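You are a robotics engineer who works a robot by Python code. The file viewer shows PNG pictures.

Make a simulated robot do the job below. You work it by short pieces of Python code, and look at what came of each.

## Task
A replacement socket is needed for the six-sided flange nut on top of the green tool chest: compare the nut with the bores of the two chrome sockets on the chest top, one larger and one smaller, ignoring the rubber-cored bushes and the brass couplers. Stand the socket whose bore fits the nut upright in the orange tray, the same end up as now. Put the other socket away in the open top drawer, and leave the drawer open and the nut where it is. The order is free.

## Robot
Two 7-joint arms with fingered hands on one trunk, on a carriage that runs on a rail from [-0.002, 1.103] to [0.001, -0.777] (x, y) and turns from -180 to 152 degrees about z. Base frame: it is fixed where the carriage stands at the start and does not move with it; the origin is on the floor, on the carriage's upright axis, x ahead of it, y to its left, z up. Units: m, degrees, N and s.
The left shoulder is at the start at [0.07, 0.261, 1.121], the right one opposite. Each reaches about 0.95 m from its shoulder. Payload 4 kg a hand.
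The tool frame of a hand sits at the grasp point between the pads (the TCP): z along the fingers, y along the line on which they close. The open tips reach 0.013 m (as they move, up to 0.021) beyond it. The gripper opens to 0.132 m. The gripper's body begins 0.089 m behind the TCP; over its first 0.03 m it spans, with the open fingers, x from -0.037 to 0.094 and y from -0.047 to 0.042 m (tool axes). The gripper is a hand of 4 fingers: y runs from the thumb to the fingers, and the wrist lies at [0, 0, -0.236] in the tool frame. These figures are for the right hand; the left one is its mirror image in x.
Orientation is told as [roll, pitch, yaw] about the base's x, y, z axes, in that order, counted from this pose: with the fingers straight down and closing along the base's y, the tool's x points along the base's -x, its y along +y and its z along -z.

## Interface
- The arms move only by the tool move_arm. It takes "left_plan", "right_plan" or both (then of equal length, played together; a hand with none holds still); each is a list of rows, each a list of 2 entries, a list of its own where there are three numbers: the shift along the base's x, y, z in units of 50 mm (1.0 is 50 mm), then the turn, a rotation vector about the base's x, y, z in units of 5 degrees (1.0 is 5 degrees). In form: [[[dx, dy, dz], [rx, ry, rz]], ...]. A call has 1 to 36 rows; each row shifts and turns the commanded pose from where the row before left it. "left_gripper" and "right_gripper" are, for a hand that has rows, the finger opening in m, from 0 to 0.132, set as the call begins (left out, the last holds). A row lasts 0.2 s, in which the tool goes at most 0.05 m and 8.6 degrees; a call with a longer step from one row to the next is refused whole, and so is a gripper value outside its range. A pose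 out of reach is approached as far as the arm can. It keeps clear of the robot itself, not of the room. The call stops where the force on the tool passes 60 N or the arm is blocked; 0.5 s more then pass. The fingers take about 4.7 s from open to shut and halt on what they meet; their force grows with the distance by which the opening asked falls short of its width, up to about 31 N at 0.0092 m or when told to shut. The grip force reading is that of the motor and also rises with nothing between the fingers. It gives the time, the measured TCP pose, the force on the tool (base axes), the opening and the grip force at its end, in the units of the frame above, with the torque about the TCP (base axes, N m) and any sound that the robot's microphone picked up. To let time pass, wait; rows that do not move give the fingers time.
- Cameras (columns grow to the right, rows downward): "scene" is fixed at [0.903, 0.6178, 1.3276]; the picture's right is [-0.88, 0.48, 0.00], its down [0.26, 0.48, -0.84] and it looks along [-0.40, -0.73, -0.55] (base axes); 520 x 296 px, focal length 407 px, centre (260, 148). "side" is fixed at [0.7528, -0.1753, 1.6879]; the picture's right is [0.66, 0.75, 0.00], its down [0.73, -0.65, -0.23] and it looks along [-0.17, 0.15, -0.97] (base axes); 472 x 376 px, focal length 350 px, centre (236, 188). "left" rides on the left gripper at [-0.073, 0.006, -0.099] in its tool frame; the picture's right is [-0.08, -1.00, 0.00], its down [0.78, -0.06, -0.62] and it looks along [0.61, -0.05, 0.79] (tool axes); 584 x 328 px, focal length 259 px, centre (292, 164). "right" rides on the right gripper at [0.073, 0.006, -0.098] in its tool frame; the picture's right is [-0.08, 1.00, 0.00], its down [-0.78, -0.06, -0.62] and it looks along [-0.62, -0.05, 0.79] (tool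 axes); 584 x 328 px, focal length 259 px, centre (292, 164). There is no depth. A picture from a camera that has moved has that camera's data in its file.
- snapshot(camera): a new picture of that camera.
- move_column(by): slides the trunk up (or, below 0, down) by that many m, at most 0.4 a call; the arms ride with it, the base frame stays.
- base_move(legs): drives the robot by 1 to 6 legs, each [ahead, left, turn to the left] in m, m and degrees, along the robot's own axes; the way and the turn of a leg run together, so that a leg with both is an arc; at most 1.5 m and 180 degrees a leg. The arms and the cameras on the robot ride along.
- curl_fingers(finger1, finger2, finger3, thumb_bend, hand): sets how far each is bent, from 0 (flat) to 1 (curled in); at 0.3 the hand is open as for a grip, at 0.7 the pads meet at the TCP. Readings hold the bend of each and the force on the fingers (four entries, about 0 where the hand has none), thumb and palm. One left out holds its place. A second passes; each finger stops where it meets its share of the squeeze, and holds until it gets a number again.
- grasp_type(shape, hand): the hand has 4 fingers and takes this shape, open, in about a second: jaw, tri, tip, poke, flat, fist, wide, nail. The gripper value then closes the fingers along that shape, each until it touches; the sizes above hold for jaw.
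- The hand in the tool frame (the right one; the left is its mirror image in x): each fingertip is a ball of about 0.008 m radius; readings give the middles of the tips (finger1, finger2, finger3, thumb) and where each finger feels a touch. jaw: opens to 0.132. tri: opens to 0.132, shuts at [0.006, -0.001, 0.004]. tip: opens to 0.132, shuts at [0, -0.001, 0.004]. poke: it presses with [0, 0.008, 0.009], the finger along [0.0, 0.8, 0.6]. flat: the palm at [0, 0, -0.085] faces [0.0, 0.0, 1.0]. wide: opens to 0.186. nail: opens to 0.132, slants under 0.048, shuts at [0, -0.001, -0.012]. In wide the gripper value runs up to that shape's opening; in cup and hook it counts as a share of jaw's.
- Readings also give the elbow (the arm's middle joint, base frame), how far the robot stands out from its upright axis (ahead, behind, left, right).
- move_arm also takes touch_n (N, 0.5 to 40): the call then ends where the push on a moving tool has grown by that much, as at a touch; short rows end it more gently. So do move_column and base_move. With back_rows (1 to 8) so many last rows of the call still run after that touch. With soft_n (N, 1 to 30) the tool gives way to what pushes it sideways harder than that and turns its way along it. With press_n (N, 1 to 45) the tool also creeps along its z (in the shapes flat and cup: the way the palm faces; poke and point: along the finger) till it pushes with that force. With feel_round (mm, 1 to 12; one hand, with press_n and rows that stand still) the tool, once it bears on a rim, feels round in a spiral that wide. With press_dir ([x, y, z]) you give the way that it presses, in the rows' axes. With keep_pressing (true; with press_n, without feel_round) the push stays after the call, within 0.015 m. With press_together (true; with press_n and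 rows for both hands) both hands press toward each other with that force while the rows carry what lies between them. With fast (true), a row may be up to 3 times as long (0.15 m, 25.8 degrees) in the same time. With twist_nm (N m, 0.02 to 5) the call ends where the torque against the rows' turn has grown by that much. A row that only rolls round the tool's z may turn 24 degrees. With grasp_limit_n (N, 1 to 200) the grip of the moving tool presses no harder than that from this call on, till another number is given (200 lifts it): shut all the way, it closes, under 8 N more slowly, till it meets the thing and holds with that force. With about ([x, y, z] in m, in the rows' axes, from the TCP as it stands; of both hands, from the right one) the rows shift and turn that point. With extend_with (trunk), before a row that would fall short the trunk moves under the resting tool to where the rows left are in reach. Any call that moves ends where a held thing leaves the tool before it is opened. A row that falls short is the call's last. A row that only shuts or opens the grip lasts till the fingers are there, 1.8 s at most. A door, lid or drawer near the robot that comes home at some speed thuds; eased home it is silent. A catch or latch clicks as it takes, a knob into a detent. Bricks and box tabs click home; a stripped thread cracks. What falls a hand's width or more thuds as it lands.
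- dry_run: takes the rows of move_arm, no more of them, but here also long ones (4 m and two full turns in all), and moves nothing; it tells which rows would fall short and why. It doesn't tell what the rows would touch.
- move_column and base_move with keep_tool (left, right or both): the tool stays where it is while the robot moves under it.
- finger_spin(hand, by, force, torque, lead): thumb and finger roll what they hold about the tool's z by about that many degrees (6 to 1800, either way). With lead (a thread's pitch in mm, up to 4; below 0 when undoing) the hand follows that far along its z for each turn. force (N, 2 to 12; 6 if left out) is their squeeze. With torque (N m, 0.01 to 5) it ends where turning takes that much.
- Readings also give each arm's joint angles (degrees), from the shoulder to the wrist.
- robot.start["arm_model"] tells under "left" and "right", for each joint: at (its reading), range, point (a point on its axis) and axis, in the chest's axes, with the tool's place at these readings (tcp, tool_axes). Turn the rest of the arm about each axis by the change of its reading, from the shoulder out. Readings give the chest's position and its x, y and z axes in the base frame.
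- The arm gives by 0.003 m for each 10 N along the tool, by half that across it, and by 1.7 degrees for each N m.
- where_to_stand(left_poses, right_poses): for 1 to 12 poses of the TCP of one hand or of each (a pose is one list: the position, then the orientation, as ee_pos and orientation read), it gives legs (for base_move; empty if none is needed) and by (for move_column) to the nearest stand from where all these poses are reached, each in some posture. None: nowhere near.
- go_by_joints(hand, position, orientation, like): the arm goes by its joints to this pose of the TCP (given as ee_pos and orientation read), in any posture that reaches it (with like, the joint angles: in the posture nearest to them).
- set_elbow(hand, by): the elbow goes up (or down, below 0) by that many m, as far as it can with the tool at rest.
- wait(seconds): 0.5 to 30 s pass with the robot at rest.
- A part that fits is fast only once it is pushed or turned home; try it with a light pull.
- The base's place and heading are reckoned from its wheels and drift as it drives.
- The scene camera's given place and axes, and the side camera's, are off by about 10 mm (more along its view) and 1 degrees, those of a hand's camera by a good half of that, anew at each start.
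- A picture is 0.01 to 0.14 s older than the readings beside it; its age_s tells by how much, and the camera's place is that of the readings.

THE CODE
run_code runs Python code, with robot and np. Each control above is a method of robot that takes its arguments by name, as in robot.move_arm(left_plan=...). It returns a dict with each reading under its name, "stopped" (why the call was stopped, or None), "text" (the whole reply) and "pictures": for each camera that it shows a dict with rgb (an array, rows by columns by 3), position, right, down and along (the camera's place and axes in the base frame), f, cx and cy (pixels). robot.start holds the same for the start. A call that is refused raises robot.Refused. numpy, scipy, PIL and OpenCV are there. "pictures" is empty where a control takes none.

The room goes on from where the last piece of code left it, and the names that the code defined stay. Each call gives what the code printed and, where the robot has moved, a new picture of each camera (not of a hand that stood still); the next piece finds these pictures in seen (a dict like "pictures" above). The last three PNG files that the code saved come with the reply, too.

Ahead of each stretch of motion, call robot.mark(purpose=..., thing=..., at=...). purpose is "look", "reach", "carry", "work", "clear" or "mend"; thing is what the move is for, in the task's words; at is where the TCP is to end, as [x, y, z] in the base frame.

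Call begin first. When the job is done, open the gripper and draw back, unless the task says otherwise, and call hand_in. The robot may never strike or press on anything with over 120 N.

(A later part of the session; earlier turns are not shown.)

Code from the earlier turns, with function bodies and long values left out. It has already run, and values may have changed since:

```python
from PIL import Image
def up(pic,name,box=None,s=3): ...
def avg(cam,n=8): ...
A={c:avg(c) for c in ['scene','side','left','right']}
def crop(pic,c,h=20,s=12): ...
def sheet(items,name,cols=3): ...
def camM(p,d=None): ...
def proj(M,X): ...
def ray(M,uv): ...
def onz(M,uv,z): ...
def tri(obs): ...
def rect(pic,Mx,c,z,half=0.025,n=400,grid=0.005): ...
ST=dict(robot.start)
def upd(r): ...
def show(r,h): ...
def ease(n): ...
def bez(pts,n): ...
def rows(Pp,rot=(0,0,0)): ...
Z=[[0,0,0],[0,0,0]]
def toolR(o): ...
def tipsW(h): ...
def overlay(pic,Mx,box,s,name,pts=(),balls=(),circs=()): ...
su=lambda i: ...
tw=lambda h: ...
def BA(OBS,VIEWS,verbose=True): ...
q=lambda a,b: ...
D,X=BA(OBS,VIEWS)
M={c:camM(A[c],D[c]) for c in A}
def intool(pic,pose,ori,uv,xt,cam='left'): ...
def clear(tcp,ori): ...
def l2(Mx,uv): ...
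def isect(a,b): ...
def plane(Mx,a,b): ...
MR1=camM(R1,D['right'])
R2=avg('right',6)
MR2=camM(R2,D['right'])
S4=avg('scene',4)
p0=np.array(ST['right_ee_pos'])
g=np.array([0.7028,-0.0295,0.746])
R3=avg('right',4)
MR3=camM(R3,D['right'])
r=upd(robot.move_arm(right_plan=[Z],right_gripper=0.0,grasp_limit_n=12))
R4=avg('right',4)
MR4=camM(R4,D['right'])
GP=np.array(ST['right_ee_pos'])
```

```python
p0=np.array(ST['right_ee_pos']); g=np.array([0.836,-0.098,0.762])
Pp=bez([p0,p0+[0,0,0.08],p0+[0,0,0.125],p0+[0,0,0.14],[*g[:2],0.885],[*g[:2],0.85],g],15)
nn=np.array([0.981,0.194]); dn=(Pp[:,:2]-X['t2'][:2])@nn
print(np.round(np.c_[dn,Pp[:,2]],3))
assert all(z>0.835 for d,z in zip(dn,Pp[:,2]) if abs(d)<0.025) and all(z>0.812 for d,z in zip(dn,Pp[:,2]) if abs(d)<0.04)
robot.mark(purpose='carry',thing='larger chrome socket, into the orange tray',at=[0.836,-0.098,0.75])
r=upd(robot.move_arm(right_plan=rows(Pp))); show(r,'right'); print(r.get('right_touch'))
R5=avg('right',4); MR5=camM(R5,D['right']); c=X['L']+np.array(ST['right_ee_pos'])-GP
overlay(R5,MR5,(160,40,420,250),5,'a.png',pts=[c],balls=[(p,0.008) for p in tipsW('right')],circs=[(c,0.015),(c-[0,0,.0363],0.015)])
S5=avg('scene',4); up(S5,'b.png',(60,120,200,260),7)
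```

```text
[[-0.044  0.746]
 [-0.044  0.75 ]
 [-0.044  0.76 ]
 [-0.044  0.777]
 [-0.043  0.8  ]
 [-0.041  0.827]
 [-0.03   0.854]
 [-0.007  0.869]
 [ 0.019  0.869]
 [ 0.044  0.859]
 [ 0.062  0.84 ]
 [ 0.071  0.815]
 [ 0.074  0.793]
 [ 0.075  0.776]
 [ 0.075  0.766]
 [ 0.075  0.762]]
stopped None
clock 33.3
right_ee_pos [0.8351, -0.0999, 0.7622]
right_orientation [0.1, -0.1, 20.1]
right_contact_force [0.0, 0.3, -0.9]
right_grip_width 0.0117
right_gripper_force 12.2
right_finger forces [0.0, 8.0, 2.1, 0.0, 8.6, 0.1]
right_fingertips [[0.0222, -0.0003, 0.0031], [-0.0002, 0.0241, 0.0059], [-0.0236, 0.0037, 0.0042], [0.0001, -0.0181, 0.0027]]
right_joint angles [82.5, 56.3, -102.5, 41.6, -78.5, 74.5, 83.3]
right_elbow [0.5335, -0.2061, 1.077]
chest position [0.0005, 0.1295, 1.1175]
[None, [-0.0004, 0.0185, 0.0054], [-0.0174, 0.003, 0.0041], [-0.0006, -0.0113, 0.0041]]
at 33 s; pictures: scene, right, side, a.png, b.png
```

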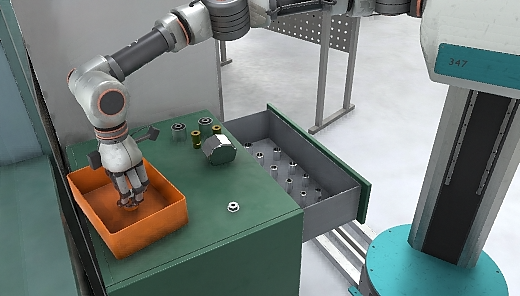

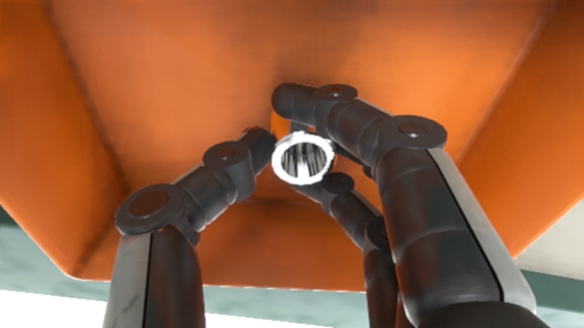

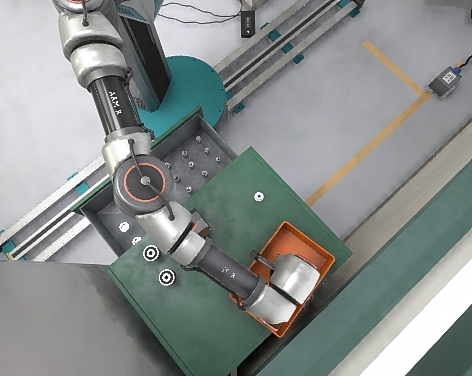

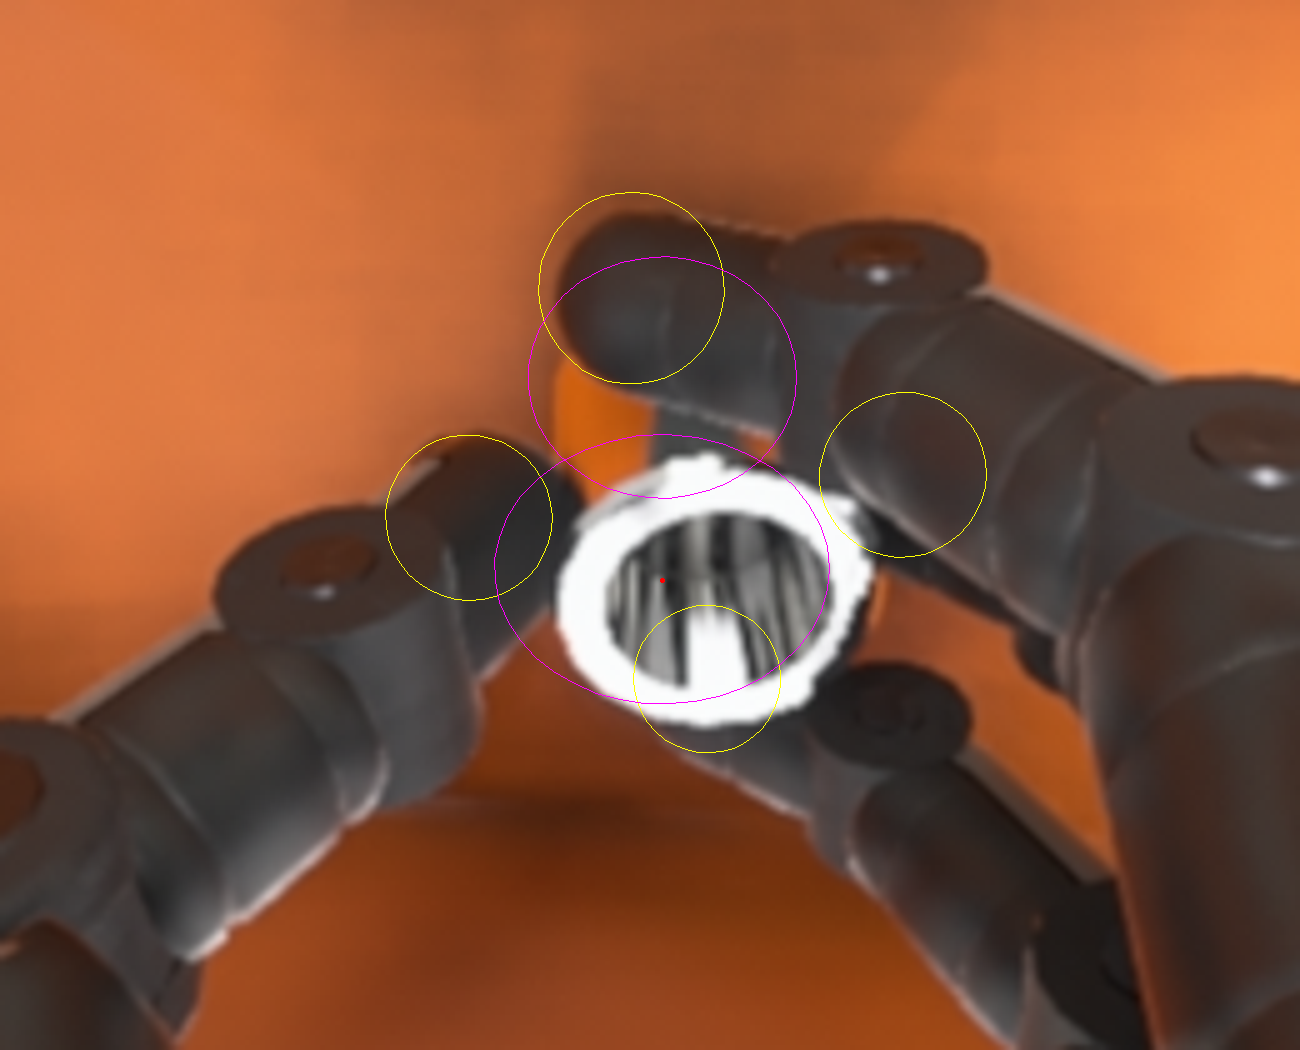

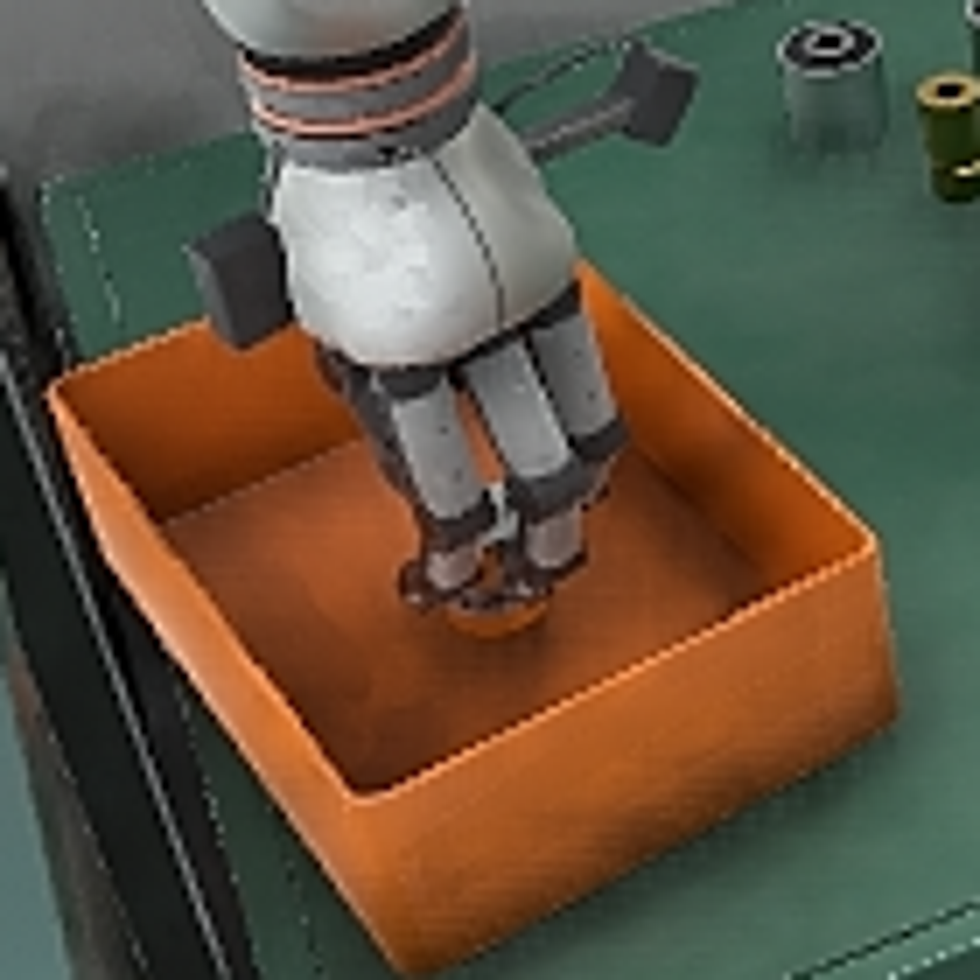

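```python
r=upd(robot.move_arm(right_plan=[[[0,0,-0.06],[0,0,0]]]*2+[[[0,0,-0.03],[0,0,0]]]*8,touch_n=2.0)); show(r,'right'); print(r.get('right_touch'))
```

```text
stopped stopped in row 7 (right hand): the force on the tool changed by as much as was asked; the commanded pose now lies on the row's line, as far along as the tool got
clock 35.2
right_ee_pos [0.8358, -0.0976, 0.7524]
right_orientation [0.1, -0.1, 20.1]
right_contact_force [0.0, 0.0, -0.9]
right_grip_width 0.0116
right_gripper_force 12.3
right_finger forces [0.0, 9.1, 1.9, 0.1, 9.0, 0.1]
right_fingertips [[0.0222, -0.0003, 0.0031], [-0.0006, 0.0228, 0.0053], [-0.0226, 0.0036, 0.0044], [0.0001, -0.0181, 0.0027]]
right_joint angles [81.2, 55.7, -102.3, 40.6, -78.1, 73.5, 82.8]
right_elbow [0.5349, -0.2065, 1.0766]
chest position [0.0004, 0.1294, 1.1175]
[None, [0.0002, 0.0176, 0.0047], [-0.0166, 0.0034, 0.0051], [-0.0005, -0.0115, 0.004]]
at 35 s; pictures: scene, right, side
```

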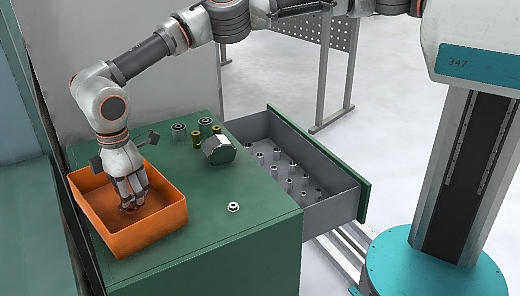

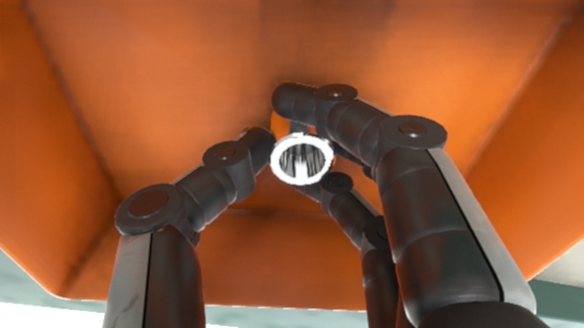

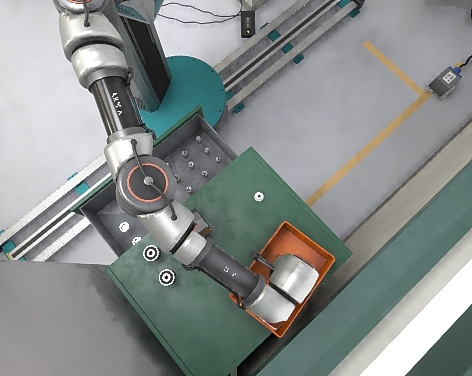

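```python
r=upd(robot.move_arm(right_plan=[[[0,0,-0.025],[0,0,0]]])); print(r['right_ee_pos'],r['right_contact_force'])
robot.mark(purpose='clear',thing='larger chrome socket',at=[0.64,-0.04,0.96])
r=upd(robot.move_arm(right_plan=[Z],right_gripper=0.056)); show(r,'right')
```

```text
[0.8356, -0.0981, 0.7512] [-0.4, -0.8, 1.7]
stopped None
clock 37.5
right_ee_pos [0.8356, -0.0996, 0.7512]
right_orientation [0.1, -0.1, 20.1]
right_contact_force [0.1, 0.1, -0.8]
right_grip_width 0.056
right_gripper_force 0.0
right_finger forces [0.0, 0.0, 0.0, 0.0, 0.0, 0.0]
right_fingertips [[0.0219, 0.0348, 0.0051], [0.0003, 0.0369, 0.0055], [-0.0233, 0.0357, 0.0049], [0.0001, -0.0374, 0.0046]]
right_joint angles [80.9, 55.7, -102.3, 40.4, -78.0, 73.4, 82.7]
right_elbow [0.5321, -0.2047, 1.0751]
chest position [0.0003, 0.1295, 1.1175]
at 38 s; pictures: scene, right, side
```

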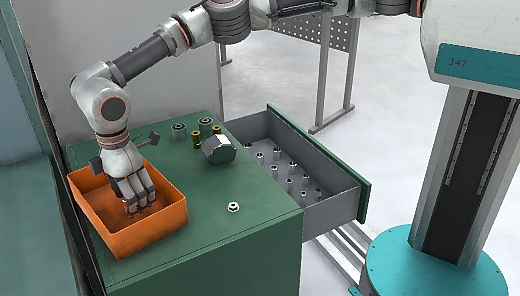

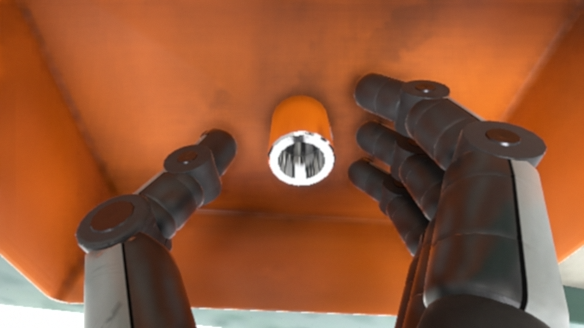

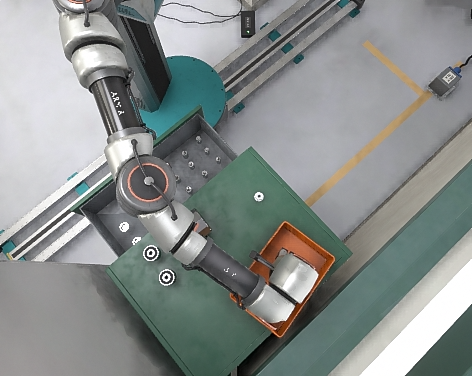

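```python
p0=np.array(ST['right_ee_pos']); g=np.array([0.64,-0.04,0.96])
Pp=bez([p0,p0+[0,0,0.08],p0+[0,0,0.14],p0+[-0.02,0,0.20],g],12); print(np.round(Pp,3))
r=upd(robot.move_arm(right_plan=rows(Pp),right_gripper=0.09)); show(r,'right')
F={c:avg(c,4) for c in ['scene','side']}
def pair(c,box,s,name):
    ims=[Image.fromarray(np.clip(p['rgb'],0,255).astype('uint8')).crop(box) for p in (A[c],F[c])]
    w,h=ims[0].width*s,ims[0].height*s; S=Image.new('RGB',(w,2*h)) if w>1.3*h else Image.new('RGB',(2*w,h))
    for i,im in enumerate(ims): S.paste(im.resize((w,h),Image.BICUBIC),(0,i*h) if w>1.3*h else (i*w,0))
    S.save(name)
pair('scene',(55,95,385,270),4,'a.png'); pair('side',(75,105,345,345),3,'b.png')
```

```text
[[ 0.836 -0.1    0.751]
 [ 0.836 -0.1    0.757]
 [ 0.836 -0.1    0.774]
 [ 0.835 -0.1    0.802]
 [ 0.833 -0.099  0.838]
 [ 0.822 -0.097  0.878]
 [ 0.797 -0.09   0.914]
 [ 0.76  -0.079  0.937]
 [ 0.722 -0.067  0.95 ]
 [ 0.688 -0.056  0.956]
 [ 0.662 -0.047  0.959]
 [ 0.646 -0.042  0.96 ]
 [ 0.64  -0.04   0.96 ]]
stopped None
clock 40.3
right_ee_pos [0.6394, -0.0378, 0.9581]
right_orientation [0.0, -0.2, 20.1]
right_contact_force [0.3, 0.1, 0.1]
right_grip_width 0.0884
right_gripper_force 0.1
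right_finger forces [0.0, 0.0, 0.1, 0.0, 0.1, 0.1]
right_fingertips [[0.0227, 0.0533, 0.0044], [0.0006, 0.0528, 0.005], [-0.0229, 0.0533, 0.0051], [-0.0003, -0.0539, 0.004]]
right_joint angles [108.9, 76.1, -100.3, 98.4, -84.4, 97.2, 121.5]
right_elbow [0.4603, -0.3153, 1.1476]
chest position [0.0009, 0.1306, 1.118]
at 40 s; pictures: scene, right, side, a.png, b.png
```

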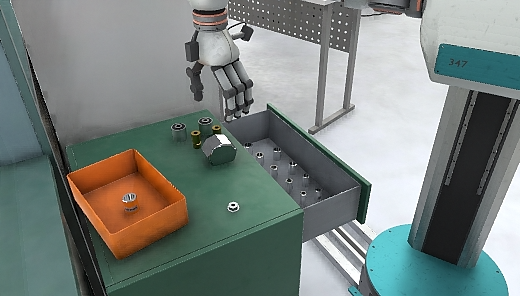

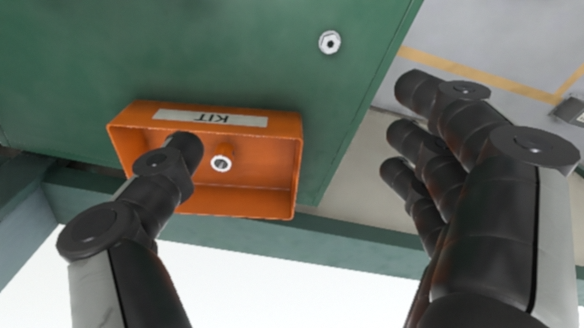

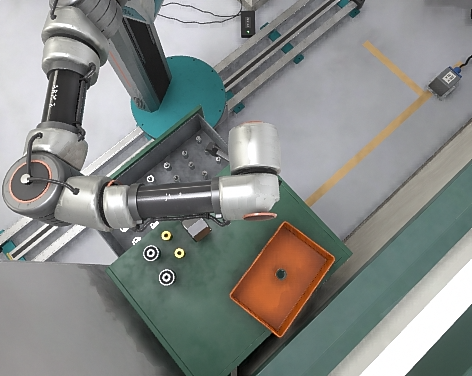

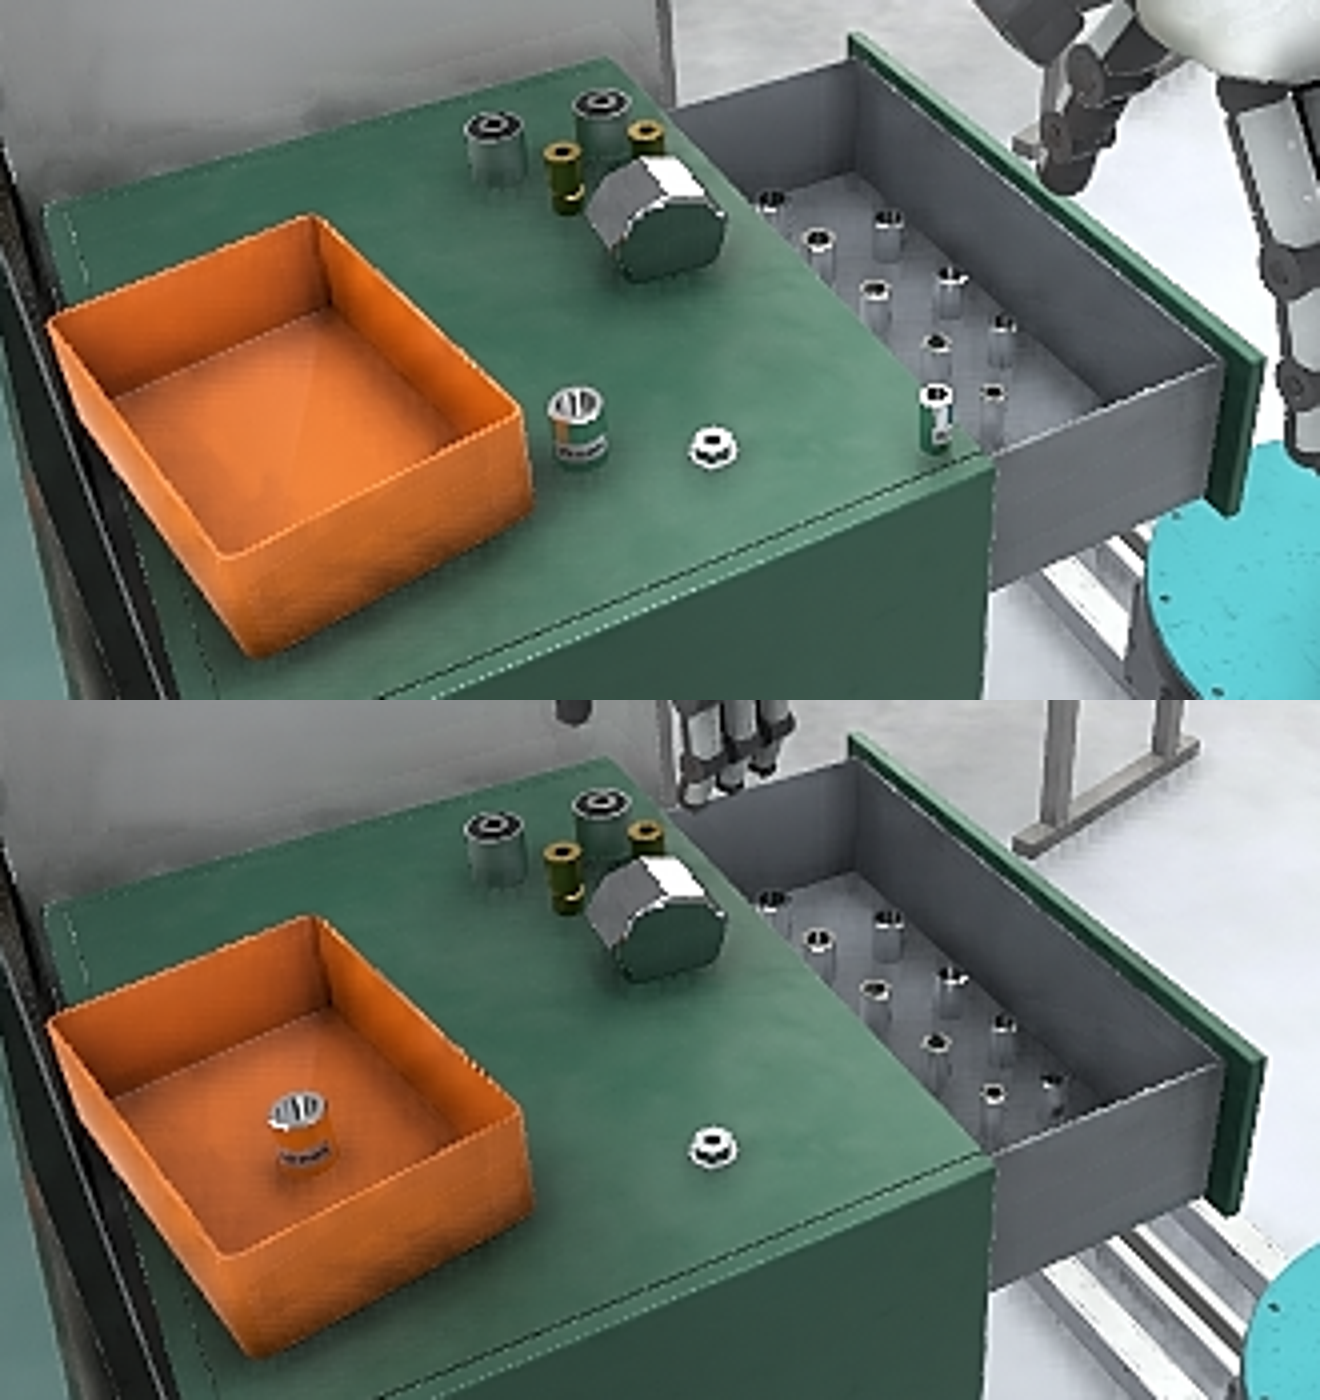

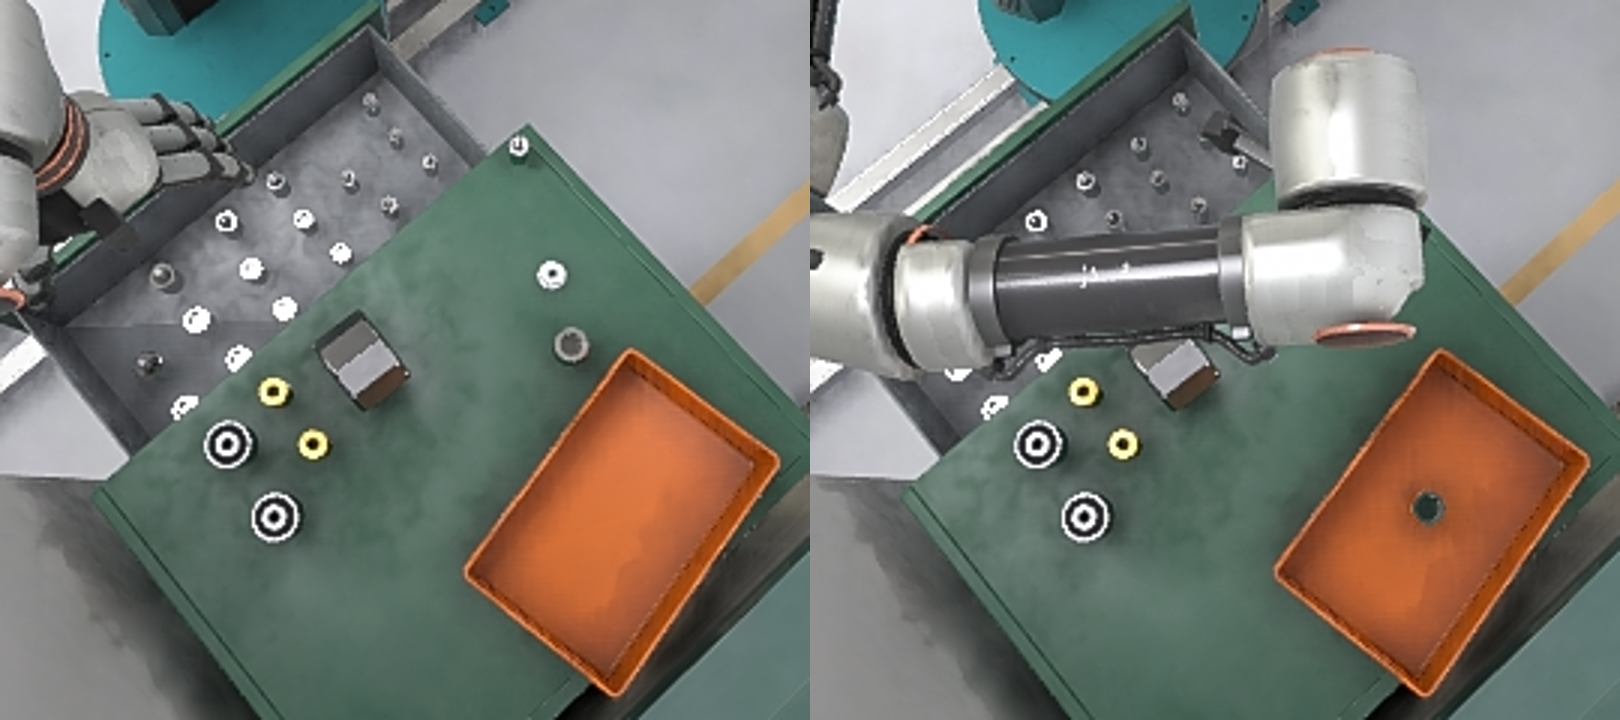

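Request:
hand_in()

```text
Handed in.
```

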